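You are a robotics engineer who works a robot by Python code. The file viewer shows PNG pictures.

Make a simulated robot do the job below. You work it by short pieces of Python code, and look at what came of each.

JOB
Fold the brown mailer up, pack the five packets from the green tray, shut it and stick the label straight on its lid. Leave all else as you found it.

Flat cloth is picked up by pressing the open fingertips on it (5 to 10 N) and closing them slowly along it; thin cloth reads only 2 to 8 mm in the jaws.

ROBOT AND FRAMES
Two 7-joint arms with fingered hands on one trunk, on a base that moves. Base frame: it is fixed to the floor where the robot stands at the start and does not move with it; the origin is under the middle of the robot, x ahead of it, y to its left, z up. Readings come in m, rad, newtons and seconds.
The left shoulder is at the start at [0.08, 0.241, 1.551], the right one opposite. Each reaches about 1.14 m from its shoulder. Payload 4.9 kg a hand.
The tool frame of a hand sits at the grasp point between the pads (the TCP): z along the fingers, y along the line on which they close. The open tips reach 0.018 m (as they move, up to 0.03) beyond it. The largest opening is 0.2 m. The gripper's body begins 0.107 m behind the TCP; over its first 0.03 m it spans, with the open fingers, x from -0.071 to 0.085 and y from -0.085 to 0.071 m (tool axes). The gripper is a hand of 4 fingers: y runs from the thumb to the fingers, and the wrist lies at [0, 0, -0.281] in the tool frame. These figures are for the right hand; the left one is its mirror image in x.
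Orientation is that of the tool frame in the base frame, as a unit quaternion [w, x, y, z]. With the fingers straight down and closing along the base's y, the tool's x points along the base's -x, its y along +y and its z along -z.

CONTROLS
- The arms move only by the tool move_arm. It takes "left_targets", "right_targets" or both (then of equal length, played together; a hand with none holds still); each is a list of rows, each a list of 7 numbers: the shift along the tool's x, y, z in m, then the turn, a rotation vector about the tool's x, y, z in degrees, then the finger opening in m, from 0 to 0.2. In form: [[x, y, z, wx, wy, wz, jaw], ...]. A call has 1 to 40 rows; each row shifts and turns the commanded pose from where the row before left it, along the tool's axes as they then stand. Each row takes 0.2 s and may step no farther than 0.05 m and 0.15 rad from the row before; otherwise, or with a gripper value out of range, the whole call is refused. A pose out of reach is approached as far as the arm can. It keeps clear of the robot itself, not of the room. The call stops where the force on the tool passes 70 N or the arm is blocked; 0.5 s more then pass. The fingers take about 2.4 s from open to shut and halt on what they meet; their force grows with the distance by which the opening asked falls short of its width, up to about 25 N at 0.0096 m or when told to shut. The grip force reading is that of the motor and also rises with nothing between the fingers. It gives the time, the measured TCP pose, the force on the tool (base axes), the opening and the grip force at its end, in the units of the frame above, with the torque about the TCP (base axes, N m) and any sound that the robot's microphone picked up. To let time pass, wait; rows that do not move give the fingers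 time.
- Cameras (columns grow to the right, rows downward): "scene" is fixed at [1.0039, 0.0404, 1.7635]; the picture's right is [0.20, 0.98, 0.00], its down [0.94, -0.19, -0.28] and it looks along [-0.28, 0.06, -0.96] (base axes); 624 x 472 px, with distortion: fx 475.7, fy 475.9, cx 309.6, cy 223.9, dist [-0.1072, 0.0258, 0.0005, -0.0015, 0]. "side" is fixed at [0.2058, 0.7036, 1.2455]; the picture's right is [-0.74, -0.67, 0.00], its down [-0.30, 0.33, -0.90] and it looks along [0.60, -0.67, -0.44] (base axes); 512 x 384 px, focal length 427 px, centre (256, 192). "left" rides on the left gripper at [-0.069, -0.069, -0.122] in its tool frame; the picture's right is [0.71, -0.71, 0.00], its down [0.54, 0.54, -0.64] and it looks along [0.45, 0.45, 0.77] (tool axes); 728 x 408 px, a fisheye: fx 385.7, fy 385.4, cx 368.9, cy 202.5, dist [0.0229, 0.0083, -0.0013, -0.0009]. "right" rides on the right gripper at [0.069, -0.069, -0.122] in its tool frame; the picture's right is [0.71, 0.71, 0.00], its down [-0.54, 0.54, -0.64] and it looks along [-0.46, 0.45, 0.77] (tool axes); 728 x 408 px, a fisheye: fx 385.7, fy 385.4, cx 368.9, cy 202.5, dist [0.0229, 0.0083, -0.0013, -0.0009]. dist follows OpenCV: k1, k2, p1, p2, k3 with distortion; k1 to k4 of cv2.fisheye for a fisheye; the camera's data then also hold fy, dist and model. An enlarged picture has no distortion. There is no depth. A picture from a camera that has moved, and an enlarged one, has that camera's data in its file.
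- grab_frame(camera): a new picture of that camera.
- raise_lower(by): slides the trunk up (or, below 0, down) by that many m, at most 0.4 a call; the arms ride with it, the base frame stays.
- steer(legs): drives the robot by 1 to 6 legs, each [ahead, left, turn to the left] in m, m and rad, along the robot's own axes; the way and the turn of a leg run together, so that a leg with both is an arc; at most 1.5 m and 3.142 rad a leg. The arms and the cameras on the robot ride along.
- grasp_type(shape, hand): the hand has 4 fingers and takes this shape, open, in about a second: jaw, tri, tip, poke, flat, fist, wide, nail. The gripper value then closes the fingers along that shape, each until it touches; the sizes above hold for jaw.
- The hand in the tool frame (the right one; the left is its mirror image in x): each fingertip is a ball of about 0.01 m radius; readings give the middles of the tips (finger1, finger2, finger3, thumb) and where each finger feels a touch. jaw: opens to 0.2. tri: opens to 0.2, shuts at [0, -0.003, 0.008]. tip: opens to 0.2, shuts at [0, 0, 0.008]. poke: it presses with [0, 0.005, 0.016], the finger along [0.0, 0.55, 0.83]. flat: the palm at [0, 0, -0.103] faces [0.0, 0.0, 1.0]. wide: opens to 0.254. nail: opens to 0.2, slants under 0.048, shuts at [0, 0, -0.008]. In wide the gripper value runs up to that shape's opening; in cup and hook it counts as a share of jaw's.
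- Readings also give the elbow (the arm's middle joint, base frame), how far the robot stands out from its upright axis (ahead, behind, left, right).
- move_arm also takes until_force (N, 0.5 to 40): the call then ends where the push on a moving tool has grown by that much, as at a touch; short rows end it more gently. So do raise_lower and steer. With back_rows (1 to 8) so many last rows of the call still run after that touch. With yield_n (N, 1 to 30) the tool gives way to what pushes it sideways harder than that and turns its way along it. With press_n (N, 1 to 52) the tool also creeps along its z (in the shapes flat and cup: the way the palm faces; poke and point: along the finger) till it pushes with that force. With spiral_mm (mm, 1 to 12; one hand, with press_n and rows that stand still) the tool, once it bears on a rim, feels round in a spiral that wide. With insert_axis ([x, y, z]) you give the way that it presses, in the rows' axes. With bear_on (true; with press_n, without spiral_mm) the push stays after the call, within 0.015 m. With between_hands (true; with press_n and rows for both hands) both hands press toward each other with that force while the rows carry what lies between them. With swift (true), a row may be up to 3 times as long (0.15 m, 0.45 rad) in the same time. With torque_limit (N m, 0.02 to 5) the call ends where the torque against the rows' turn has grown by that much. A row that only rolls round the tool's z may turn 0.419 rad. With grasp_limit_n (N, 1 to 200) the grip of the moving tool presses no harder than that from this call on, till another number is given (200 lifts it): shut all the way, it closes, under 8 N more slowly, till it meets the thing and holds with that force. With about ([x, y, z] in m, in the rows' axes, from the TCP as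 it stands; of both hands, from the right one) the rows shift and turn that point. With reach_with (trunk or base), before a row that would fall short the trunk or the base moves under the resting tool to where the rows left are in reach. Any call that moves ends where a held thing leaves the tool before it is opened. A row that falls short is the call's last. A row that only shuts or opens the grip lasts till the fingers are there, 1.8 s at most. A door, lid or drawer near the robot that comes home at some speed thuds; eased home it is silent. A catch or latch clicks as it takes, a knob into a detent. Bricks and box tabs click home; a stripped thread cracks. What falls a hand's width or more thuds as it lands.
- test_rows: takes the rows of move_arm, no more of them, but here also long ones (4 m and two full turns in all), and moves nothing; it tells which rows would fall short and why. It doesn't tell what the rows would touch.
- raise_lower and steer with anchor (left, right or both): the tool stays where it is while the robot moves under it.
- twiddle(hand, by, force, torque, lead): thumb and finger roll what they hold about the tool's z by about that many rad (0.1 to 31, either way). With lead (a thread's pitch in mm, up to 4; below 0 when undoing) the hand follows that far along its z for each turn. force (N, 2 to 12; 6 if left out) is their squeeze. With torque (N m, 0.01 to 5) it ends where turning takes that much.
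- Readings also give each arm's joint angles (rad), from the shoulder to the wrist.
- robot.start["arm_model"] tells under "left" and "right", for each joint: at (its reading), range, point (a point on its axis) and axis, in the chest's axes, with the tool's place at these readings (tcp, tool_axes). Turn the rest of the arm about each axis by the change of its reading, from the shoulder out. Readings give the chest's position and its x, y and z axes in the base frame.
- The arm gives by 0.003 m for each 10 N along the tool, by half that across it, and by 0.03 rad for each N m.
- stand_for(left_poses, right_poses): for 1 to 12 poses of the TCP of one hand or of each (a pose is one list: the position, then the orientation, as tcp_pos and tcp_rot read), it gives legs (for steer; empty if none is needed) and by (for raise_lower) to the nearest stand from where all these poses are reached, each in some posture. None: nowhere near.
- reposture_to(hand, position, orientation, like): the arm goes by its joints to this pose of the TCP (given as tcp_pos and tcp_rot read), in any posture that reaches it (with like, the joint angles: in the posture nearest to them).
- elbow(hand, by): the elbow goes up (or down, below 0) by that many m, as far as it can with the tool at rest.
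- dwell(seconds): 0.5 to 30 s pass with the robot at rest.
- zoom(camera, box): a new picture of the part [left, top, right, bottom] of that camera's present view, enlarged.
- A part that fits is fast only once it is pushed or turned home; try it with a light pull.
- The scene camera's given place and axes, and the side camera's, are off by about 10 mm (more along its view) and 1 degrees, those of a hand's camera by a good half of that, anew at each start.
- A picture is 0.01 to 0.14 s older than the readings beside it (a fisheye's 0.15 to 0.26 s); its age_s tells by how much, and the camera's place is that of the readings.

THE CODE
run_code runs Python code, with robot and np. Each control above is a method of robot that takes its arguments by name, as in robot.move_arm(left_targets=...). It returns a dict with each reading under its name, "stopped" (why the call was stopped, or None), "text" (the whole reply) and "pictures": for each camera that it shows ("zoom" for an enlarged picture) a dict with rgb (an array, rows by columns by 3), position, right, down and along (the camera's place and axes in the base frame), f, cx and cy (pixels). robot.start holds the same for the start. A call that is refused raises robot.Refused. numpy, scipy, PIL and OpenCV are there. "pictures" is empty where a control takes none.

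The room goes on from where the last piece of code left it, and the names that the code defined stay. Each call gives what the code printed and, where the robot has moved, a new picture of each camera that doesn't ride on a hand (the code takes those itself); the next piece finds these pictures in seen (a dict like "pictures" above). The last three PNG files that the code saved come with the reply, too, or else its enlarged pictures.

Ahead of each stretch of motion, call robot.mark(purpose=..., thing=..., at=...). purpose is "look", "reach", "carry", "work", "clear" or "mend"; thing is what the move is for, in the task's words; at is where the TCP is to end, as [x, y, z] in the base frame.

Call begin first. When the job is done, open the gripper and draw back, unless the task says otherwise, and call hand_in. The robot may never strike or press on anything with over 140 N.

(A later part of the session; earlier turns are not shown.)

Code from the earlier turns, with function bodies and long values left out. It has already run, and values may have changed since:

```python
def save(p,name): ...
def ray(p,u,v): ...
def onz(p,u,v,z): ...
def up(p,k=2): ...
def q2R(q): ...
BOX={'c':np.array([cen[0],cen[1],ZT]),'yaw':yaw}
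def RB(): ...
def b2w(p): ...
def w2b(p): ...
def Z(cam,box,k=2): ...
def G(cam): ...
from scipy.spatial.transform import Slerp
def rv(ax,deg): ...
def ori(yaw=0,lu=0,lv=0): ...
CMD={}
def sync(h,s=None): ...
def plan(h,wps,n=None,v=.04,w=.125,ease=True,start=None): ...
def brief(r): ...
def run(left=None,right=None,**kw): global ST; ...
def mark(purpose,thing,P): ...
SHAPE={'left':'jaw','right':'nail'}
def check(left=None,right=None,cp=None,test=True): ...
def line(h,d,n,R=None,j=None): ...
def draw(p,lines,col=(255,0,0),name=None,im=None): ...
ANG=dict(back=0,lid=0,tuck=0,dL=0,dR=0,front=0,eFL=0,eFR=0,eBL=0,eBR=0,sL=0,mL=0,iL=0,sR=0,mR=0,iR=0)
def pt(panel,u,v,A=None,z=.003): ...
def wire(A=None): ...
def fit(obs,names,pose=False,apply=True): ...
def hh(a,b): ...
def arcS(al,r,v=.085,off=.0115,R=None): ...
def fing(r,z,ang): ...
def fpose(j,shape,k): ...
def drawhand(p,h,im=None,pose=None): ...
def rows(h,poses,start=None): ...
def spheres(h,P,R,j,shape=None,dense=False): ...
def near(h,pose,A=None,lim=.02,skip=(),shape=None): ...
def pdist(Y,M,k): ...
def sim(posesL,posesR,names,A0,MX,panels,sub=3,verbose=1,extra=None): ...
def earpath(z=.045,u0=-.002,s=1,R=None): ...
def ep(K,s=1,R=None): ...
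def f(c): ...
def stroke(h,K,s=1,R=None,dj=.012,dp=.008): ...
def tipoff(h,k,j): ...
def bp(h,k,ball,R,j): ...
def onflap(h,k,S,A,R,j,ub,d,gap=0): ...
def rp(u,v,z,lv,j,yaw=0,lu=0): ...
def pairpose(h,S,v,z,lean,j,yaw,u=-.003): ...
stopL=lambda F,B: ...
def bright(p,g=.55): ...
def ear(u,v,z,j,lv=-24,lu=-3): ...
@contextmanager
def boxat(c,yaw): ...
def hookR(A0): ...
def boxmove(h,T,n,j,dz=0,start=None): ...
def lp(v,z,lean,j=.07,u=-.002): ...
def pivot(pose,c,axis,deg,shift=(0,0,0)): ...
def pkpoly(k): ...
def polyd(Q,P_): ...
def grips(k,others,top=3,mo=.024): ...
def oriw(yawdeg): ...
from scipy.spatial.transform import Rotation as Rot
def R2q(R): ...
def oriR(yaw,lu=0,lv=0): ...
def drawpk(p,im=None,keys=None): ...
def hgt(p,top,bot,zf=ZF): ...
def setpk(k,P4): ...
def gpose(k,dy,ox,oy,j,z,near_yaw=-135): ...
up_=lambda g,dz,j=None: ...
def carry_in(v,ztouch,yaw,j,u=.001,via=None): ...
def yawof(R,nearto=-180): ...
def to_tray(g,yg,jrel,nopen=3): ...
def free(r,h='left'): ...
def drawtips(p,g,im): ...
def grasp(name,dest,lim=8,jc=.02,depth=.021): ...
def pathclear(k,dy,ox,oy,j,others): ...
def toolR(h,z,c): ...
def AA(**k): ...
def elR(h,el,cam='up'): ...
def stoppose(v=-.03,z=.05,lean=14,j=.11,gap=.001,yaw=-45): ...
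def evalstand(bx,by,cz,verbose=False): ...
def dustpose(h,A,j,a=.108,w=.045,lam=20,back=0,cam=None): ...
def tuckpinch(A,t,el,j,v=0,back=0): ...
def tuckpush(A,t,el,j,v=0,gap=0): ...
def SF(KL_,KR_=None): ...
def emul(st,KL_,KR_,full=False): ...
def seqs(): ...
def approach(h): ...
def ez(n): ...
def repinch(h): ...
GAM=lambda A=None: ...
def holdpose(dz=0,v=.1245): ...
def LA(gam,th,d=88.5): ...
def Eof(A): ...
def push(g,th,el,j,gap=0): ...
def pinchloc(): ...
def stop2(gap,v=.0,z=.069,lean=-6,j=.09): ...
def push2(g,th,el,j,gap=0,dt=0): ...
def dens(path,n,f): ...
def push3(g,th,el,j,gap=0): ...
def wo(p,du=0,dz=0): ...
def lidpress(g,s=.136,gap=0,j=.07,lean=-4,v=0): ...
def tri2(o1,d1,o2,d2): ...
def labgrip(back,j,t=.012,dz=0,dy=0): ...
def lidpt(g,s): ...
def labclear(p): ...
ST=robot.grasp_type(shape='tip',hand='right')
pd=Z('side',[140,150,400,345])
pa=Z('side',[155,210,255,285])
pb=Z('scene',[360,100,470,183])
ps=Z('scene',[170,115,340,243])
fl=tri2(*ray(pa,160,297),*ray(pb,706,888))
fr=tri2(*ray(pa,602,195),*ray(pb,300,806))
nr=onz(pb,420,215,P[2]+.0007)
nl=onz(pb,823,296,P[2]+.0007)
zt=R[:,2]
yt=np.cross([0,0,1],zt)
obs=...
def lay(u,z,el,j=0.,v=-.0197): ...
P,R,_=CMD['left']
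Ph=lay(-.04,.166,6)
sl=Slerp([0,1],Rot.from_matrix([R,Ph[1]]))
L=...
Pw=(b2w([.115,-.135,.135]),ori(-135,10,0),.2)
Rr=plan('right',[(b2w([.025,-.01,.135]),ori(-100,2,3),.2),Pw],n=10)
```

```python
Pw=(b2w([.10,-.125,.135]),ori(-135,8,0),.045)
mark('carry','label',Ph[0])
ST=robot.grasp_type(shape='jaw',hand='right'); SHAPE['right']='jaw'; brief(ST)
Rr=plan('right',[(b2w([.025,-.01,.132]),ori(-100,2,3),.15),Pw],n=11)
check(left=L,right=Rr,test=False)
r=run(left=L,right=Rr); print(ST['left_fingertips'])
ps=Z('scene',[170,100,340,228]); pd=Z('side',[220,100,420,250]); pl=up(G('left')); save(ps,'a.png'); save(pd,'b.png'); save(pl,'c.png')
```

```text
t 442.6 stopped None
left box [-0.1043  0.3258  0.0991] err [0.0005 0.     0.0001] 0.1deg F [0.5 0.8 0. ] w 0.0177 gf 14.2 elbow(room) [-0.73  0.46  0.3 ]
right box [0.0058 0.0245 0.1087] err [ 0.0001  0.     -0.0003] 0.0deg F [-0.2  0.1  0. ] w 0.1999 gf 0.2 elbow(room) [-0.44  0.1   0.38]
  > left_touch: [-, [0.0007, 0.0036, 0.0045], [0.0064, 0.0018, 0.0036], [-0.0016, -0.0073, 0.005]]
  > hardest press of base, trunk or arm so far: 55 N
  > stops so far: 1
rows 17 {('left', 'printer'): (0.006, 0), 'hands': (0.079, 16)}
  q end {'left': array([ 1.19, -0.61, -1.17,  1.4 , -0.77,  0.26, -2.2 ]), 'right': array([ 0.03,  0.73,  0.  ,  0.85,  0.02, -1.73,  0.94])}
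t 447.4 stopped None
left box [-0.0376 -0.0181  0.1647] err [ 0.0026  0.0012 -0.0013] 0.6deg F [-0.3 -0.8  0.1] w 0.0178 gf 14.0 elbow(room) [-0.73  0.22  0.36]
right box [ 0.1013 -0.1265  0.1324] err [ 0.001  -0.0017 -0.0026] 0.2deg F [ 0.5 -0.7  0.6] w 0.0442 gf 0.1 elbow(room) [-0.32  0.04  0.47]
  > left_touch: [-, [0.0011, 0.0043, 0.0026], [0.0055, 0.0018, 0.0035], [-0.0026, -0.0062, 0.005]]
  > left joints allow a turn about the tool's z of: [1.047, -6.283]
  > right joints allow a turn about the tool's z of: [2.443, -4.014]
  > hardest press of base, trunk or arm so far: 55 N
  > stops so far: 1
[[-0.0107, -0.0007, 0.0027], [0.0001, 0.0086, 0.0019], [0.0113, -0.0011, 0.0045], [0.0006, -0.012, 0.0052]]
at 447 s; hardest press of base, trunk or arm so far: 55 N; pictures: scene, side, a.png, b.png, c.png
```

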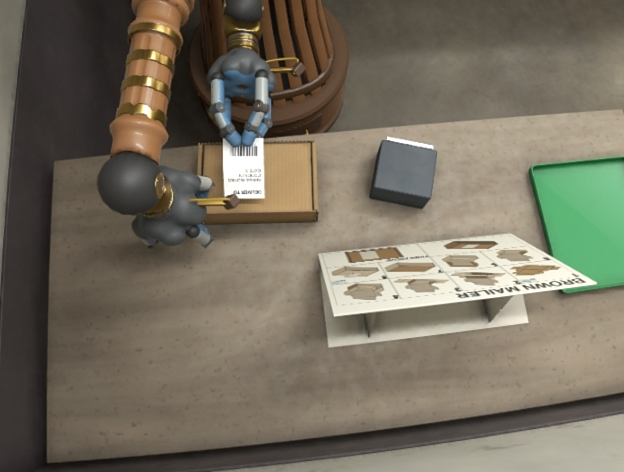

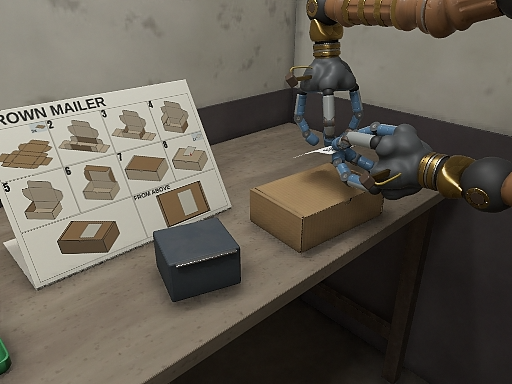

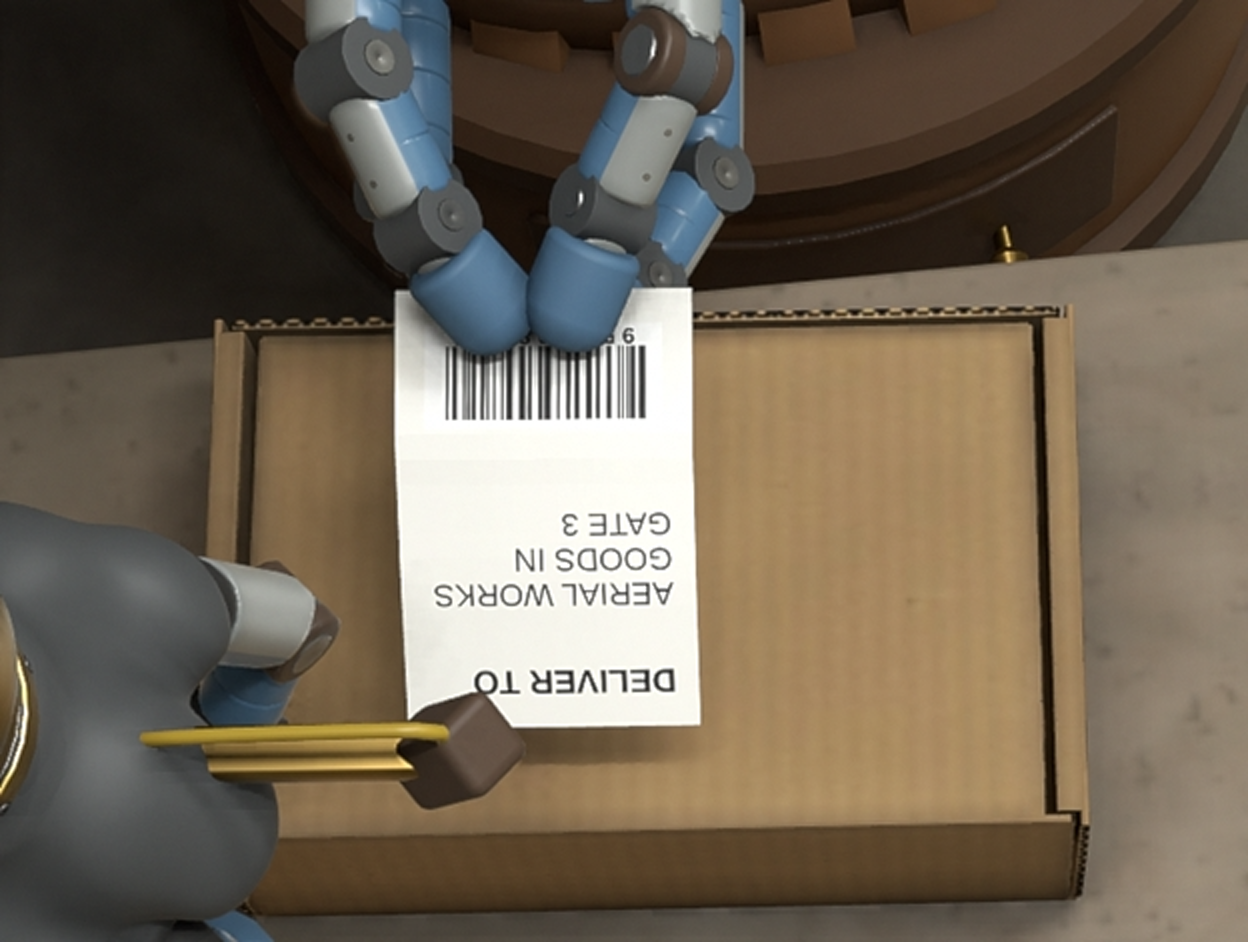

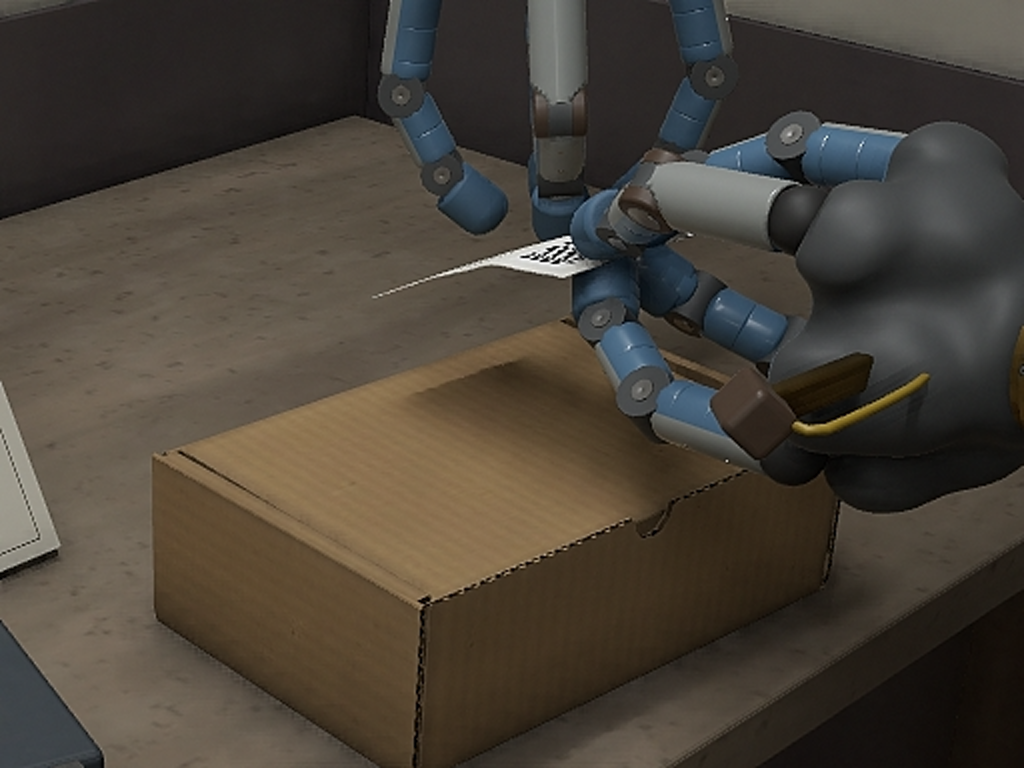

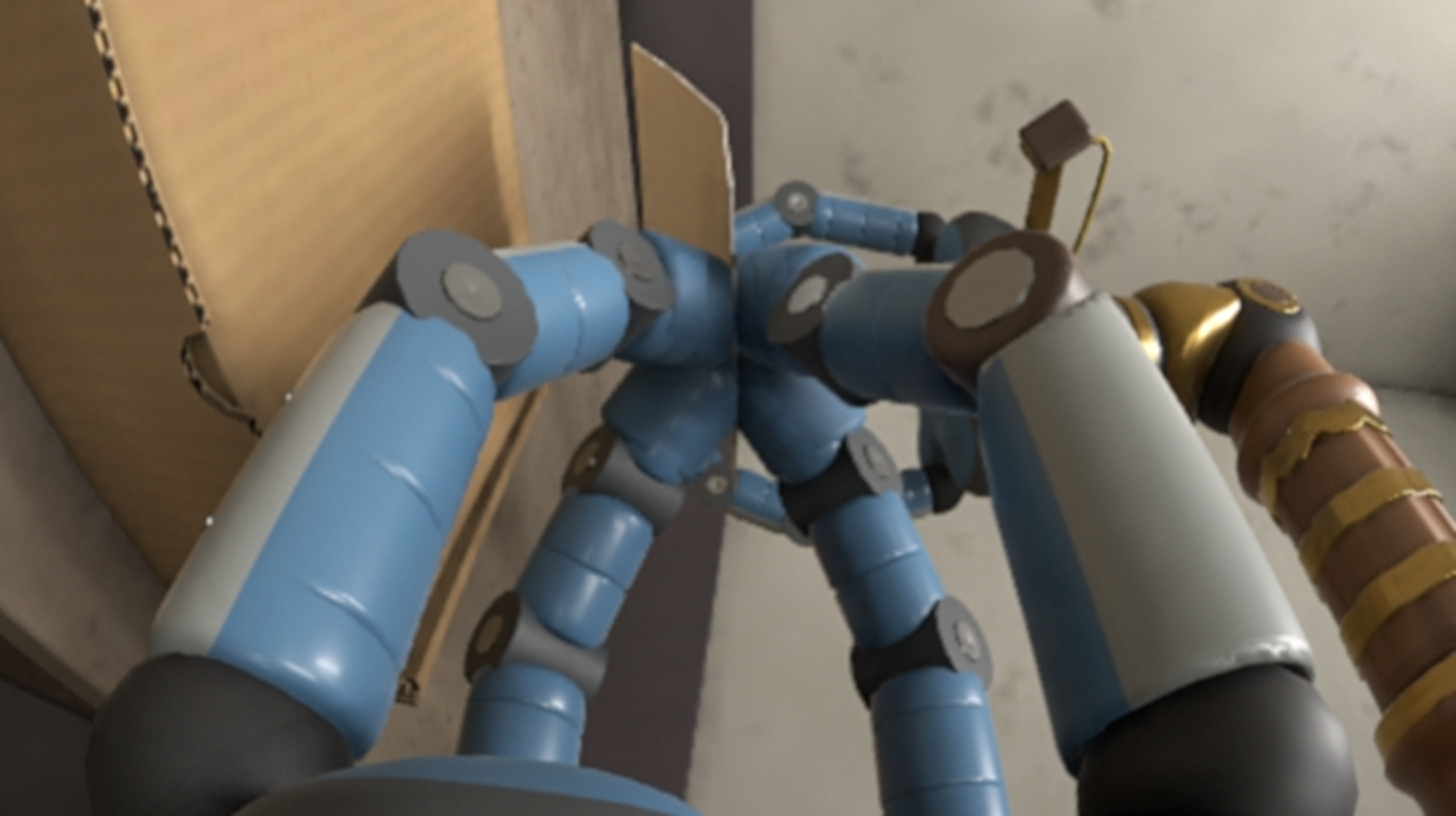

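```python
P=np.array(ST['left_tcp_pos']); R=q2R(ST['left_tcp_rot']); print('tcp',w2b(P),'z axis',RB().T@R[:,2],'yaw',np.degrees(np.arctan2(*(RB().T@R[:,2])[[1,0]])),'roll',np.degrees(np.arcsin((R@[-1,-1,0])[2]/2**.5)))
F_=tri2(*ray(ps,700,724),*ray(pd,372,297)); H_=tri2(*ray(ps,695,458),*ray(pd,491,264)); N_=tri2(*ray(ps,691,288),*ray(pd,561,277))
F2=tri2(*ray(ps,700,724),*ray(pl,633,43))
for n_,q in dict(F=F_,F2=F2,H=H_,N=N_).items(): print(n_,w2b(q[0]),round(q[1],4))
a,b,c=[w2b(q[0]) for q in(F_,H_,N_)]
print('L2',np.linalg.norm(a-b),'beta',np.degrees(np.arctan2(b[2]-a[2],a[0]-b[0])),'L1',np.linalg.norm(b-c),'alpha',np.degrees(np.arctan2(c[2]-b[2],b[0]-c[0])))
print('near right',w2b(onz(ps,395,290,N_[0][2])),'far mid',w2b(onz(ps,530,726,F_[0][2])),'far right edge',w2b(onz(ps,407,712,F_[0][2]+.002)))
pz=Z('side',[280,130,360,190]); save(pz,'b.png')
print('lid z',[tri2(*ray(ps,*A_),*ray(pd,*B_))[0][2]-.78 for A_,B_ in[((1046,818),(181,450)),((1086,826),(153,458))]])
```

```text
tcp [-0.0376 -0.0181  0.1647] z axis [ 0.9949  0.0059 -0.1012] yaw 0.3383748194399964 roll 0.49884243100253195
F [0.0626 0.0205 0.1249] 0.0003
F2 [0.0617 0.0203 0.122 ] 0.0
H [0.0004 0.0203 0.1577] 0.0042
N [-0.0407  0.0222  0.1666] 0.0018
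L2 0.07040012774450898 beta 27.806962870560376 L1 0.042085185640583125 alpha 12.15783332179003
near right [-0.0424 -0.0546  0.1666] far mid [ 0.0624 -0.0237  0.1249] far right edge [ 0.0586 -0.0555  0.1269]
lid z [np.float64(0.07681827711096045), np.float64(0.07577481214735171)]
at 447 s; hardest press of base, trunk or arm so far: 55 N; pictures: b.png
```

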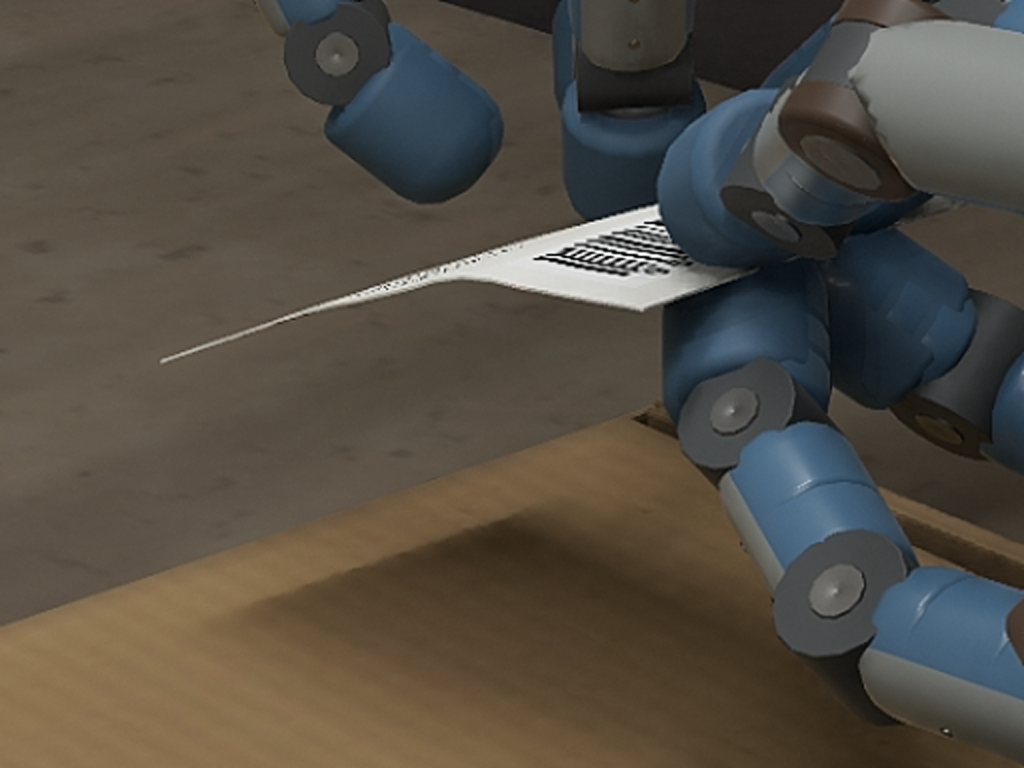

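```python
sync('left')
def lay(u,z,el,j=0.,v=-.0201,yaw=.95): return (b2w([u,v,z]),rv([0,0,1],yaw)@elR('left',el,'left')[0],j)
LP=[(-.0376,.1647,5.8),(-.039,.142,7),(-.040,.1245,9),(-.0455,.1165,15),(-.047,.110,23),(-.0465,.1045,32)]
L=dens(LP,13,lambda u,z,el:lay(u,z,el))
for p in L[4:]: print(w2b(p[0]),near('left',(p[0],p[1],.003),ANG,.015))
check(left=L)
mark('carry','label',L[-1][0]); r=run(left=L,until_force=4); print(ST['left_fingertips'])
ps=Z('scene',[170,100,340,228]); pd=Z('side',[240,130,400,250]); pl=up(G('left')); save(ps,'a.png'); save(pd,'b.png'); save(pl,'c.png')
```

```text
[-0.0399 -0.0201  0.1254] {'front': (0.01, 'f2pip')}
[-0.0413 -0.0201  0.1215] {'front': (0.01, 'f2pip'), 'lid': (0.014, 'f2pip'), 'tuck': (0.014, 'f2pip')}
[-0.044  -0.0201  0.1186] {'front': (0.011, 'f2mid')}
[-0.0457 -0.0201  0.116 ] {'front': (0.011, 'f2mid')}
[-0.0465 -0.0201  0.1133] {'front': (0.011, 'f2mid')}
[-0.047  -0.0201  0.1109] {'front': (0.01, 'f1m2'), 'lid': (0.014, 'f2dip')}
[-0.047  -0.0201  0.1086] {'front': (0.009, 'f1m2'), 'lid': (0.013, 'f2tip'), 'tuck': (0.014, 'f2m2')}
[-0.0469 -0.0201  0.1065] {'front': (0.009, 'f2m2'), 'lid': (0.01, 'f2tip'), 'tuck': (0.014, 'f2m2')}
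[-0.0465 -0.0201  0.1045] {'front': (0.009, 'f2m2'), 'lid': (0.008, 'f2tip'), 'tuck': (0.013, 'f1dip')}
rows 13 {'hands': (0.061, 12)}
  q end {'left': array([ 1.64, -1.15, -0.8 ,  1.5 , -2.44,  0.46, -1.31]), 'right': array([ 0.02,  0.74,  0.  ,  0.85,  0.02, -1.73,  0.95])}
  test: every row is in reach
left fingertips at the last pose, as now bent (base frame): [[0.589, 0.018, 0.877], [0.586, 0.003, 0.879], [0.595, 0.001, 0.89], [0.598, 0.016, 0.889]]
t 451.1 stopped None
left box [-0.0471 -0.0212  0.1043] err [-0.0008 -0.0009 -0.0002] 0.4deg F [-0.6 -0.6 -0.5] w 0.0172 gf 13.4 elbow(room) [-0.72  0.16  0.39]
right box [ 0.1011 -0.1265  0.1319] err [ 0.0008 -0.0017 -0.0031] 0.2deg F [ 0.7 -0.5  1. ] w 0.0442 gf 0.2 elbow(room) [-0.32  0.05  0.46]
  > left_touch: [-, [0.0006, 0.003, 0.0043], [0.0059, 0.0019, 0.0038], [-0.0022, -0.0068, 0.0054]]
  > left joints allow a turn about the tool's z of: [1.396, -6.283]
  > hardest press of base, trunk or arm so far: 55 N
  > stops so far: 1
[[-0.0107, -0.0007, 0.0027], [0.0001, 0.0086, 0.0019], [0.0113, -0.0011, 0.0045], [0.0006, -0.012, 0.0052]]
at 451 s; hardest press of base, trunk or arm so far: 55 N; pictures: scene, side, a.png, b.png, c.png
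```

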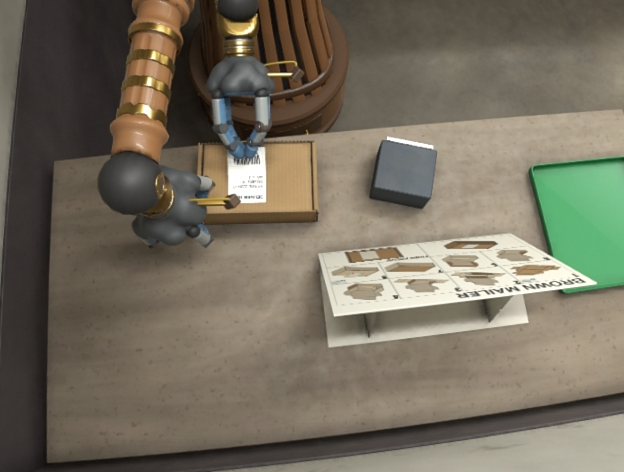

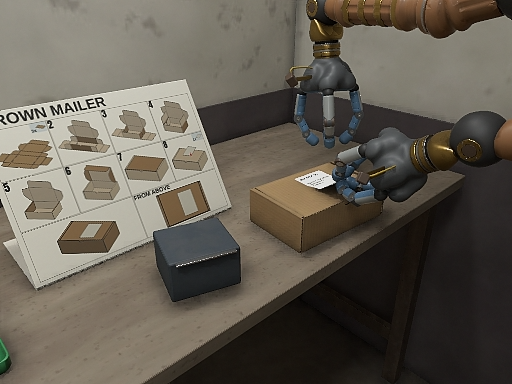

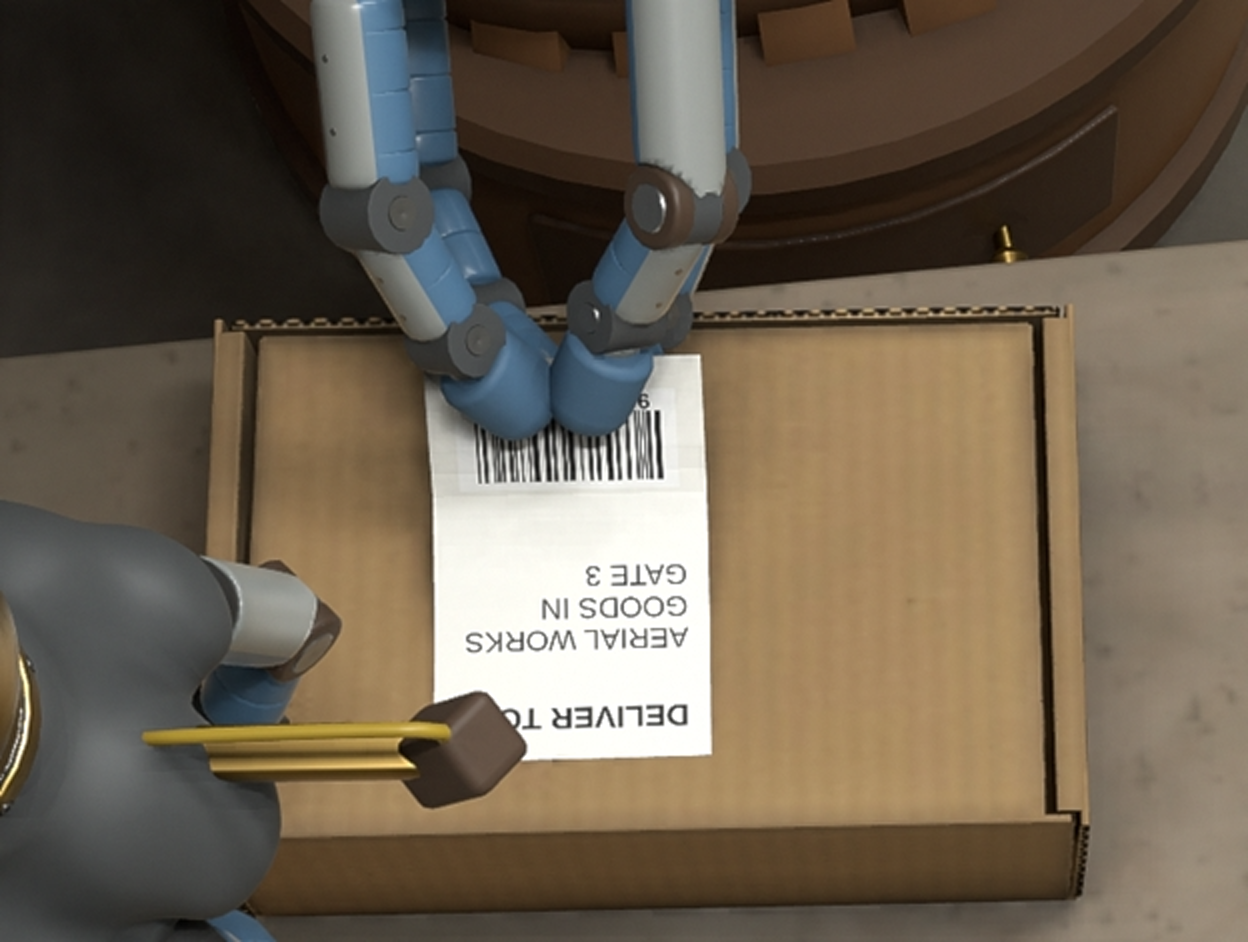

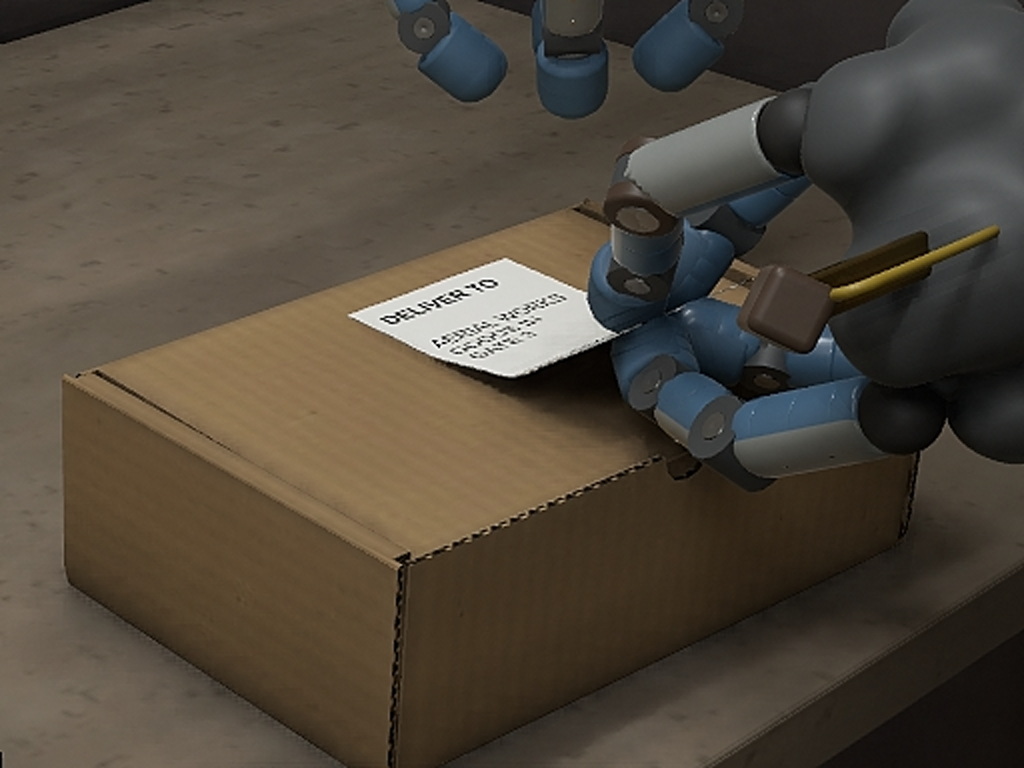

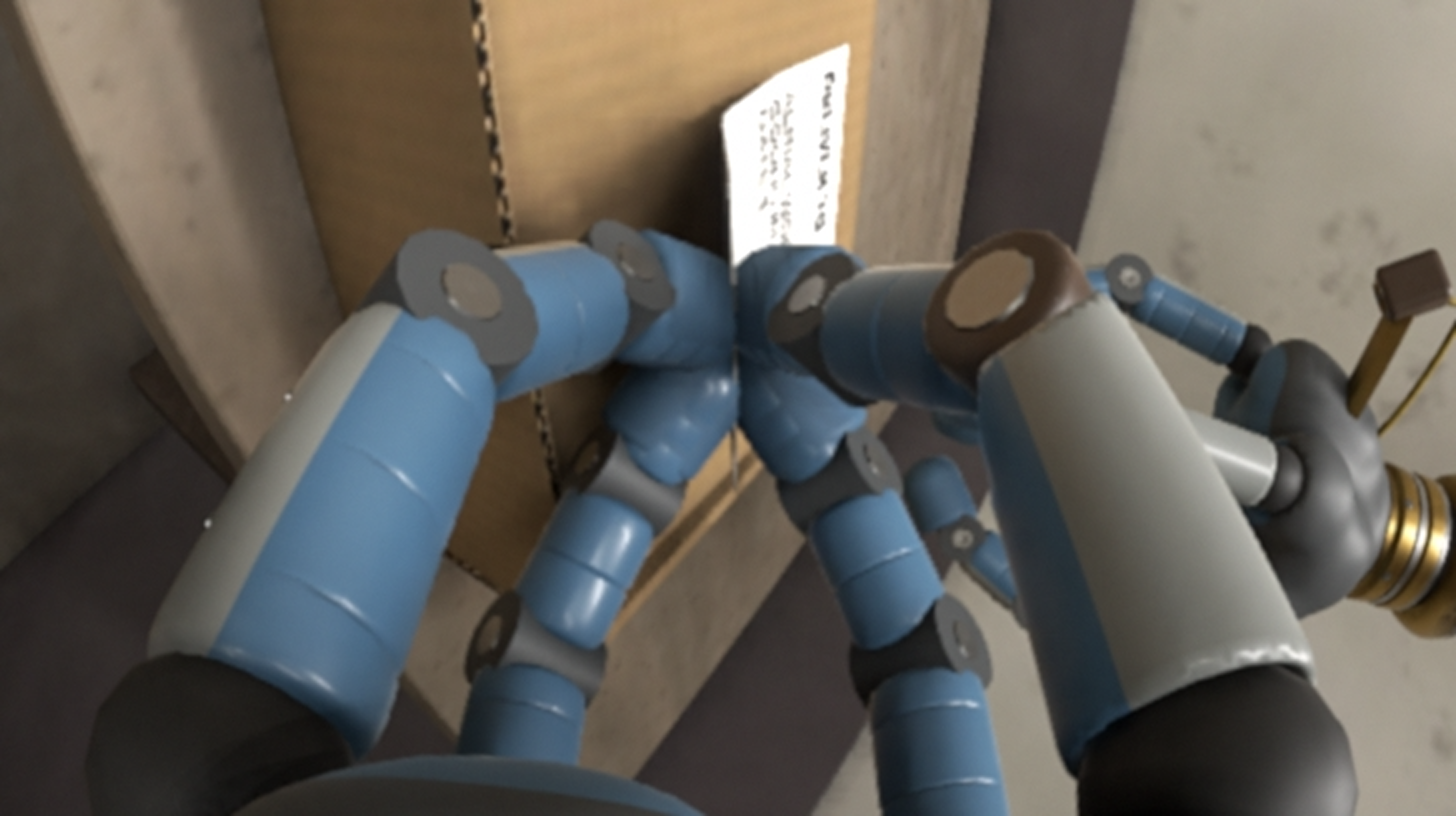

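```python
from scipy.ndimage import map_coordinates
def edge(p,A,B,z,w=7,n=25):
    g=p['rgb'].astype(float).sum(2); A=np.array(A,float); B=np.array(B,float); d=(B-A)/np.linalg.norm(B-A); nn=np.array([-d[1],d[0]]); out=[]
    for s in np.linspace(0,1,n):
        c=A+(B-A)*s; t=np.linspace(-w,w,8*w+1); v=np.mean([map_coordinates(g,[c[1]+nn[1]*t+d[1]*k,c[0]+nn[0]*t+d[0]*k],order=1) for k in(-2,0,2)],0)
        gr=np.abs(np.gradient(v))**3; t0=(gr*t).sum()/gr.sum(); q=c+nn*t0; out.append(w2b(onz(p,q[0],q[1],.78+z(s) if callable(z) else .78+z)))
    out=np.array(out); k=0 if abs(out[-1,0]-out[0,0])>abs(out[-1,1]-out[0,1]) else 1
    m=np.polyfit(out[:,k],out[:,1-k],1); return np.round(out.mean(0),4), round(float(np.degrees(np.arctan(m[0]))*(1 if k==0 else -1)),2)
print('label far',edge(ps,(535,759),(705,755),.0775)); print('label left',edge(ps,(710,630),(711,750),.077)); print('label right',edge(ps,(434,630),(433,695),.077))
print('lid front',edge(ps,(730,329),(1025,323),.074,w=5)); print('lid back',edge(ps,(330,838),(1040,821),.078,w=5)); print('lid left',edge(ps,(1033,340),(1045,800),lambda s:.074+.004*s,w=4))
def lab4(u,z,lean,j=.04,v=-.0185):
    R=ori(-135,lean,0); T=sorted([RB().T@R@tipoff('right',k,j) for k in range(4)],key=lambda t:t[0]); m=(T[2]+T[3])/2
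    return (b2w(np.array([u,v,z+.0108])-m),R,j)   # u,z: where the rear pair touches
for lean in(0,4,8):
    p=lab4(.046,.0775,lean); print(lean,w2b(p[0]),[np.round(w2b(p[0]+p[1]@tipoff('right',k,.04)),3) for k in range(4)]); check(right=[p],test=False)
```

```text
label far (array([ 0.0558, -0.0056,  0.0775]), 0.52)
label left (array([0.0366, 0.0191, 0.077 ]), 0.95)
label right (array([ 0.0271, -0.0574,  0.077 ]), 1.18)
lid front (array([-0.0736,  0.0662,  0.074 ]), 0.12)
lid back (array([0.0769, 0.0124, 0.078 ]), 0.06)
lid left (array([0.0022, 0.1106, 0.076 ]), 0.19)
0 [ 0.0248 -0.0185  0.0963] [array([0.046, 0.003, 0.088]), array([ 0.046, -0.04 ,  0.088]), array([ 0.004, -0.04 ,  0.088]), array([0.004, 0.003, 0.088])]
rows 1 {'hands': (-0.011, 0)}
  q end {'left': array([ 1.3 , -0.7 , -1.22,  1.5 , -0.32, -0.3 , -2.76]), 'right': array([-0.44,  0.52,  0.46,  1.19, -0.22, -1.66,  0.99])}
4 [ 0.0254 -0.0185  0.0978] [array([0.046, 0.003, 0.088]), array([ 0.046, -0.04 ,  0.088]), array([ 0.004, -0.04 ,  0.091]), array([0.004, 0.003, 0.091])]
rows 1 {'hands': (0.002, 0)}
  q end {'left': array([ 1.3 , -0.7 , -1.22,  1.5 , -0.32, -0.3 , -2.76]), 'right': array([-0.42,  0.57,  0.47,  1.11, -0.24, -1.7 ,  0.97])}
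8 [ 0.0261 -0.0185  0.0992] [array([0.046, 0.003, 0.088]), array([ 0.046, -0.04 ,  0.088]), array([ 0.004, -0.04 ,  0.094]), array([0.004, 0.003, 0.094])]
rows 1 {'hands': (0.02, 0)}
  q end {'left': array([ 1.3 , -0.7 , -1.22,  1.5 , -0.32, -0.3 , -2.76]), 'right': array([-0.39,  0.63,  0.48,  1.01, -0.25, -1.72,  0.96])}
at 451 s; hardest press of base, trunk or arm so far: 55 N; pictures: none, as the robot has not moved
```

```python
sync('right')
p1=lab4(.052,.0775+.024,10,v=-.035); p2=lab4(.043,.0775+.006,10,v=-.019)
Rr=plan('right',[p1,p2],v=.022); check(right=Rr); print([near('right',p,ANG,.012) for p in Rr])
mark('reach','label',p2[0]); r=run(right=Rr)
sync('right'); Rr=line('right',[0,0,-.012],6)
mark('work','label',lab4(.043,.0765,10)[0]); r=run(right=Rr,until_force=5)
pd=Z('side',[240,130,400,250]); pl=up(G('left')); save(pd,'b.png'); save(pl,'c.png')
```

```text
rows 8 {'hands': (0.018, 7)}
  q end {'left': array([ 1.33, -0.76, -1.17,  1.5 , -0.16, -0.28, -3.  ]), 'right': array([-0.15,  0.62,  0.02,  0.99,  0.04, -1.77,  1.11])}
  test: every row is in reach
right fingertips at the last pose, as now bent (base frame): [[0.681, 0.018, 0.876], [0.673, -0.027, 0.876], [0.629, -0.018, 0.884], [0.637, 0.026, 0.884]]
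[{}, {}, {}, {}, {}, {}, {}, {'lid': (0.006, 'f1tip')}]
t 453.1 stopped None
left box [-0.0472 -0.0211  0.1043] err [-0.0008 -0.0008 -0.0002] 0.4deg F [ 1.2 -1.2  0.2] w 0.0174 gf 14.2 elbow(room) [-0.72  0.16  0.38]
right box [ 0.0211 -0.017   0.1086] err [-0.002   0.0024  0.0027] 0.2deg F [ 0.6  0.1 -0.2] w 0.0413 gf 0.0 elbow(room) [-0.38  0.1   0.42]
  > left_touch: [-, [0.0005, 0.0036, 0.0045], [0.0059, 0.0022, 0.0041], [-0.0015, -0.0067, 0.0051]]
  > right joints allow a turn about the tool's z of: [2.269, -4.189]
  > hardest press of base, trunk or arm so far: 55 N
  > stops so far: 1
t 454.8 stopped stopped in row 6 (right hand): the force on the tool changed by as much as was asked; the commanded pose now lies on the row's line, as far along as the tool got
left box [-0.0476 -0.0203  0.1046] err [-0.0011 -0.      0.0001] 0.4deg F [-0.1  0.2 -0.3] w 0.0174 gf 14.1 elbow(room) [-0.72  0.16  0.38]
right box [ 0.0207 -0.0169  0.1009] err [0. 0. 0.] 0.0deg F [-0.5  0.7  0.9] w 0.0414 gf 0.0 elbow(room) [-0.38  0.1   0.43]
  > left_touch: [-, [0.0009, 0.0043, 0.004], [0.0057, 0.0021, 0.0044], [-0.0019, -0.0068, 0.0049]]
  > right joints allow a turn about the tool's z of: [2.269, -4.189]
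  > hardest press of base, trunk or arm so far: 55 N
  > stops so far: 1
  > stopped in row 6 (right hand): the force on the tool changed by as much as was asked; the commanded pose now lies on the row's line, as far along as the tool got
at 455 s; hardest press of base, trunk or arm so far: 55 N; pictures: scene, side, b.png, c.png
```

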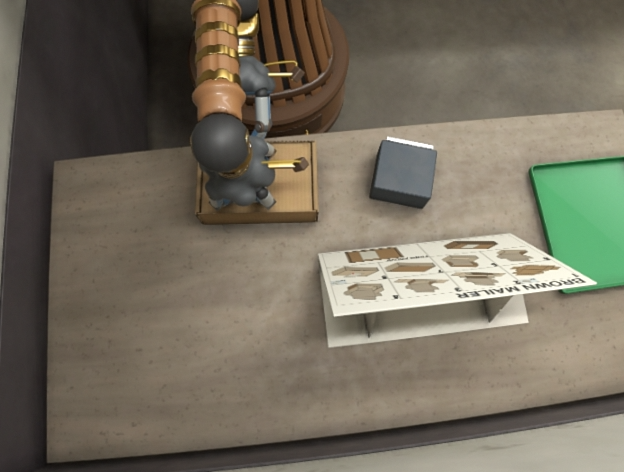

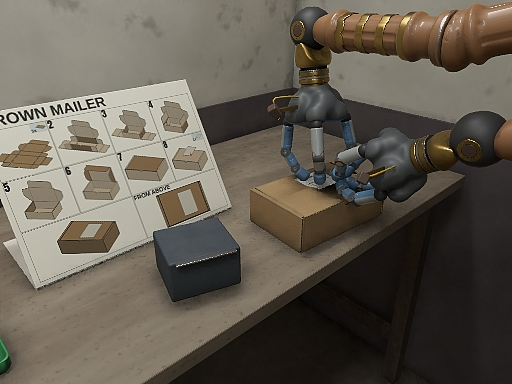

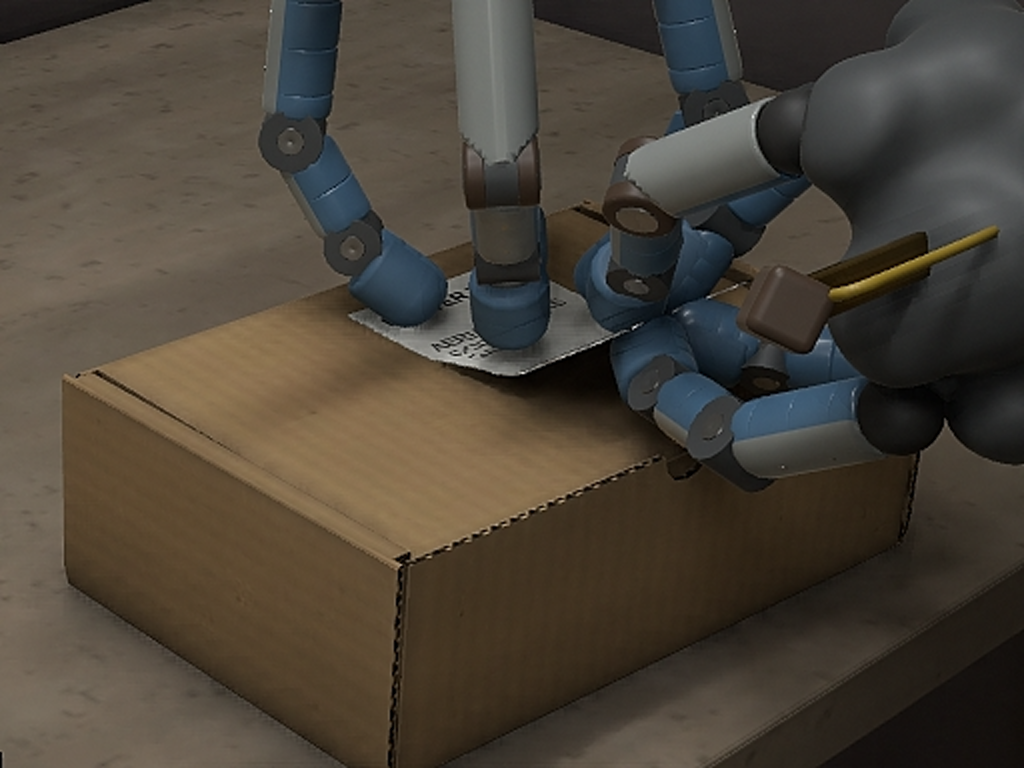

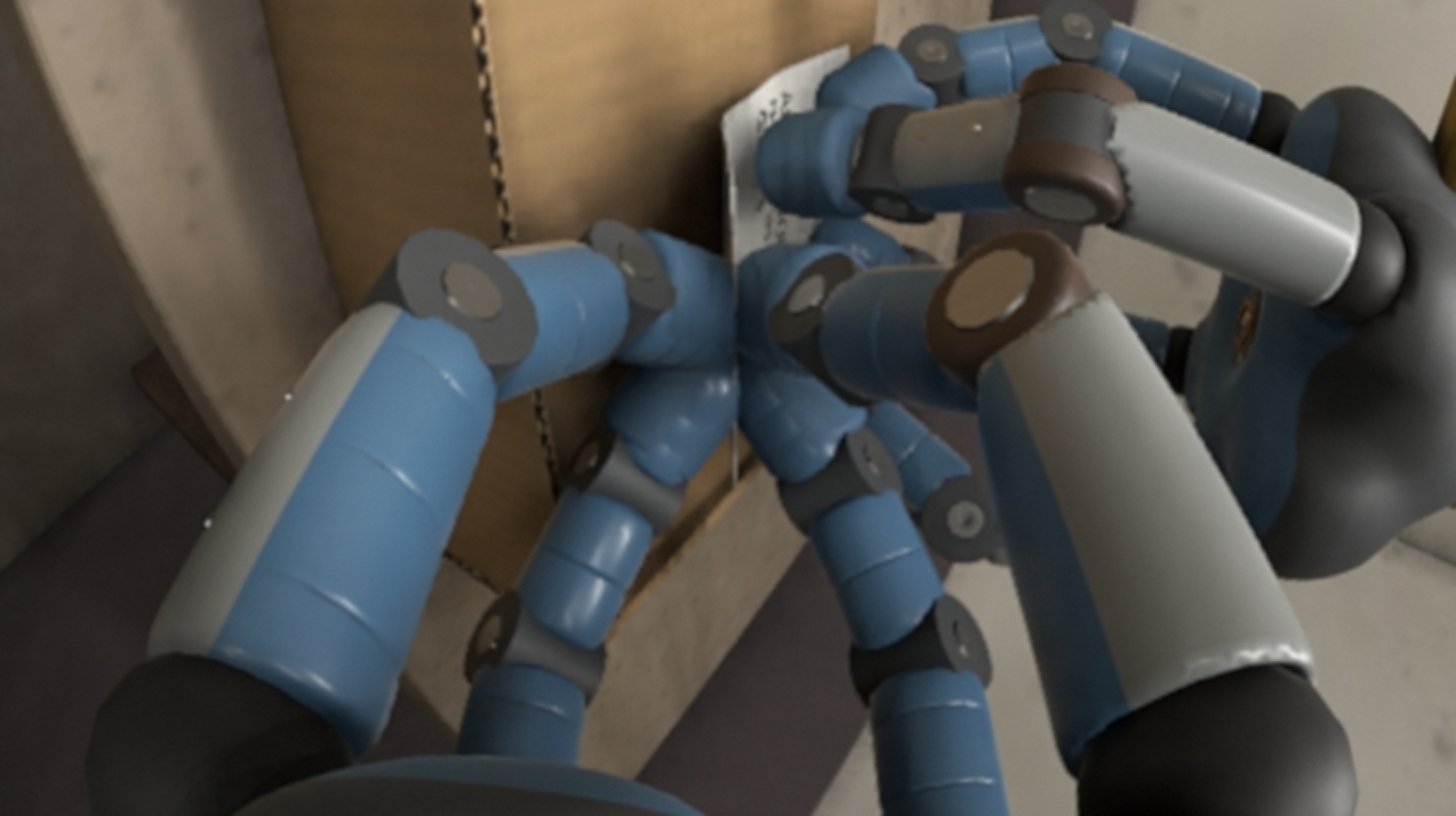

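```python
Rr=line('right',[0,0,-.004],3); mark('work','label',Rr[-1][0]); r=run(right=Rr)
P,R,_=CMD['left']; upv=RB()@elR('left',32,'left')[2]; zt=R[:,2]
L=[(P+upv*a-zt*b,R,.034) for a,b in[(.001,0),(.003,0),(.005,0),(.007,.001),(.008,.004),(.008,.010),(.008,.018),(.009,.028),(.011,.04)]]
for p in L: print(w2b(p[0]),near('left',p,ANG,.015))
Pe=(b2w([-.17,.05,.185]),R,.09)
L+=plan('left',[Pe],start=L[-1],v=.02,ease=False)
check(left=L)
mark('clear','label',Pe[0]); r=run(left=L)
pd=Z('side',[240,130,400,250]); pl=up(G('left')); pr=up(G('right')); save(pd,'a.png'); save(pl,'b.png'); save(pr,'c.png')
```

```text
t 455.9 stopped None
left box [-0.0476 -0.0207  0.1047] err [-0.0012 -0.0003  0.0002] 0.3deg F [-0.1  1.1 -0.1] w 0.0174 gf 14.2 elbow(room) [-0.72  0.16  0.38]
right box [ 0.0209 -0.0185  0.099 ] err [-0.0001 -0.0016  0.0021] 0.2deg F [ 0.9 -0.8  8.5] w 0.0409 gf 0.1 elbow(room) [-0.38  0.1   0.42]
  > left_touch: [-, [0.001, 0.0046, 0.005], [0.0071, 0.002, 0.0037], [-0.0031, -0.0072, 0.0045]]
  > right_touch: [[0.0269, 0.005, 0.0192], [0.0049, 0.0264, 0.0192], -, -]
  > right joints allow a turn about the tool's z of: [2.269, -4.189]
  > hardest press of base, trunk or arm so far: 55 N
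  > stops so far: 1
[-0.046  -0.0201  0.1053] {'front': (0.001, 'f1dip'), 'lid': (-0.0, 'f2tip'), 'tuck': (0.005, 'f1dip')}
[-0.0449 -0.0201  0.107 ] {'front': (0.003, 'f1dip'), 'lid': (0.001, 'f2tip'), 'tuck': (0.007, 'f1dip')}
[-0.0439 -0.0201  0.1087] {'front': (0.005, 'f1dip'), 'lid': (0.003, 'f2tip'), 'tuck': (0.009, 'f1dip')}
[-0.0436 -0.0201  0.111 ] {'front': (0.007, 'f1dip'), 'lid': (0.005, 'f2tip'), 'tuck': (0.011, 'f1dip')}
[-0.0457 -0.0202  0.1134] {'front': (0.009, 'f1dip'), 'lid': (0.008, 'f2tip'), 'tuck': (0.014, 'f1dip')}
[-0.0507 -0.0202  0.1166] {'front': (0.012, 'f1d1'), 'lid': (0.011, 'f2tip')}
[-0.0575 -0.0204  0.1208] {'front': (0.014, 'f1d2')}
[-0.0655 -0.0205  0.127 ] {}
[-0.0746 -0.0207  0.135 ] {}
rows 16 {'hands': (0.0, 2)}
  q end {'left': array([ 0.9 , -0.81, -0.87,  2.  , -0.05, -0.5 , -3.  ]), 'right': array([-0.14,  0.61,  0.  ,  0.98,  0.06, -1.75,  1.12])}
  test: every row is in reach
left fingertips at the last pose, as now bent (base frame): [[0.481, 0.111, 0.958], [0.478, 0.096, 0.959], [0.487, 0.094, 0.97], [0.49, 0.109, 0.97]]
t 463.8 stopped None
left box [-0.1704  0.0504  0.1857] err [-0.0003  0.0005  0.0007] 0.4deg F [-0.2 -0.5 -1. ] w 0.0902 gf 0.1 elbow(room) [-0.82  0.38  0.32]
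right box [ 0.0233 -0.0177  0.1011] err [ 0.0024 -0.0012  0.0042] 0.2deg F [0.3 0.2 9.9] w 0.0409 gf 0.0 elbow(room) [-0.38  0.1   0.43]
  > right_touch: [[0.0282, 0.0062, 0.0194], [0.0044, 0.0289, 0.0192], -, -]
  > left joints allow a turn about the tool's z of: [1.222, 0.0]
  > hardest press of base, trunk or arm so far: 55 N
  > stops so far: 1
at 464 s; hardest press of base, trunk or arm so far: 55 N; pictures: scene, side, a.png, b.png, c.png
```

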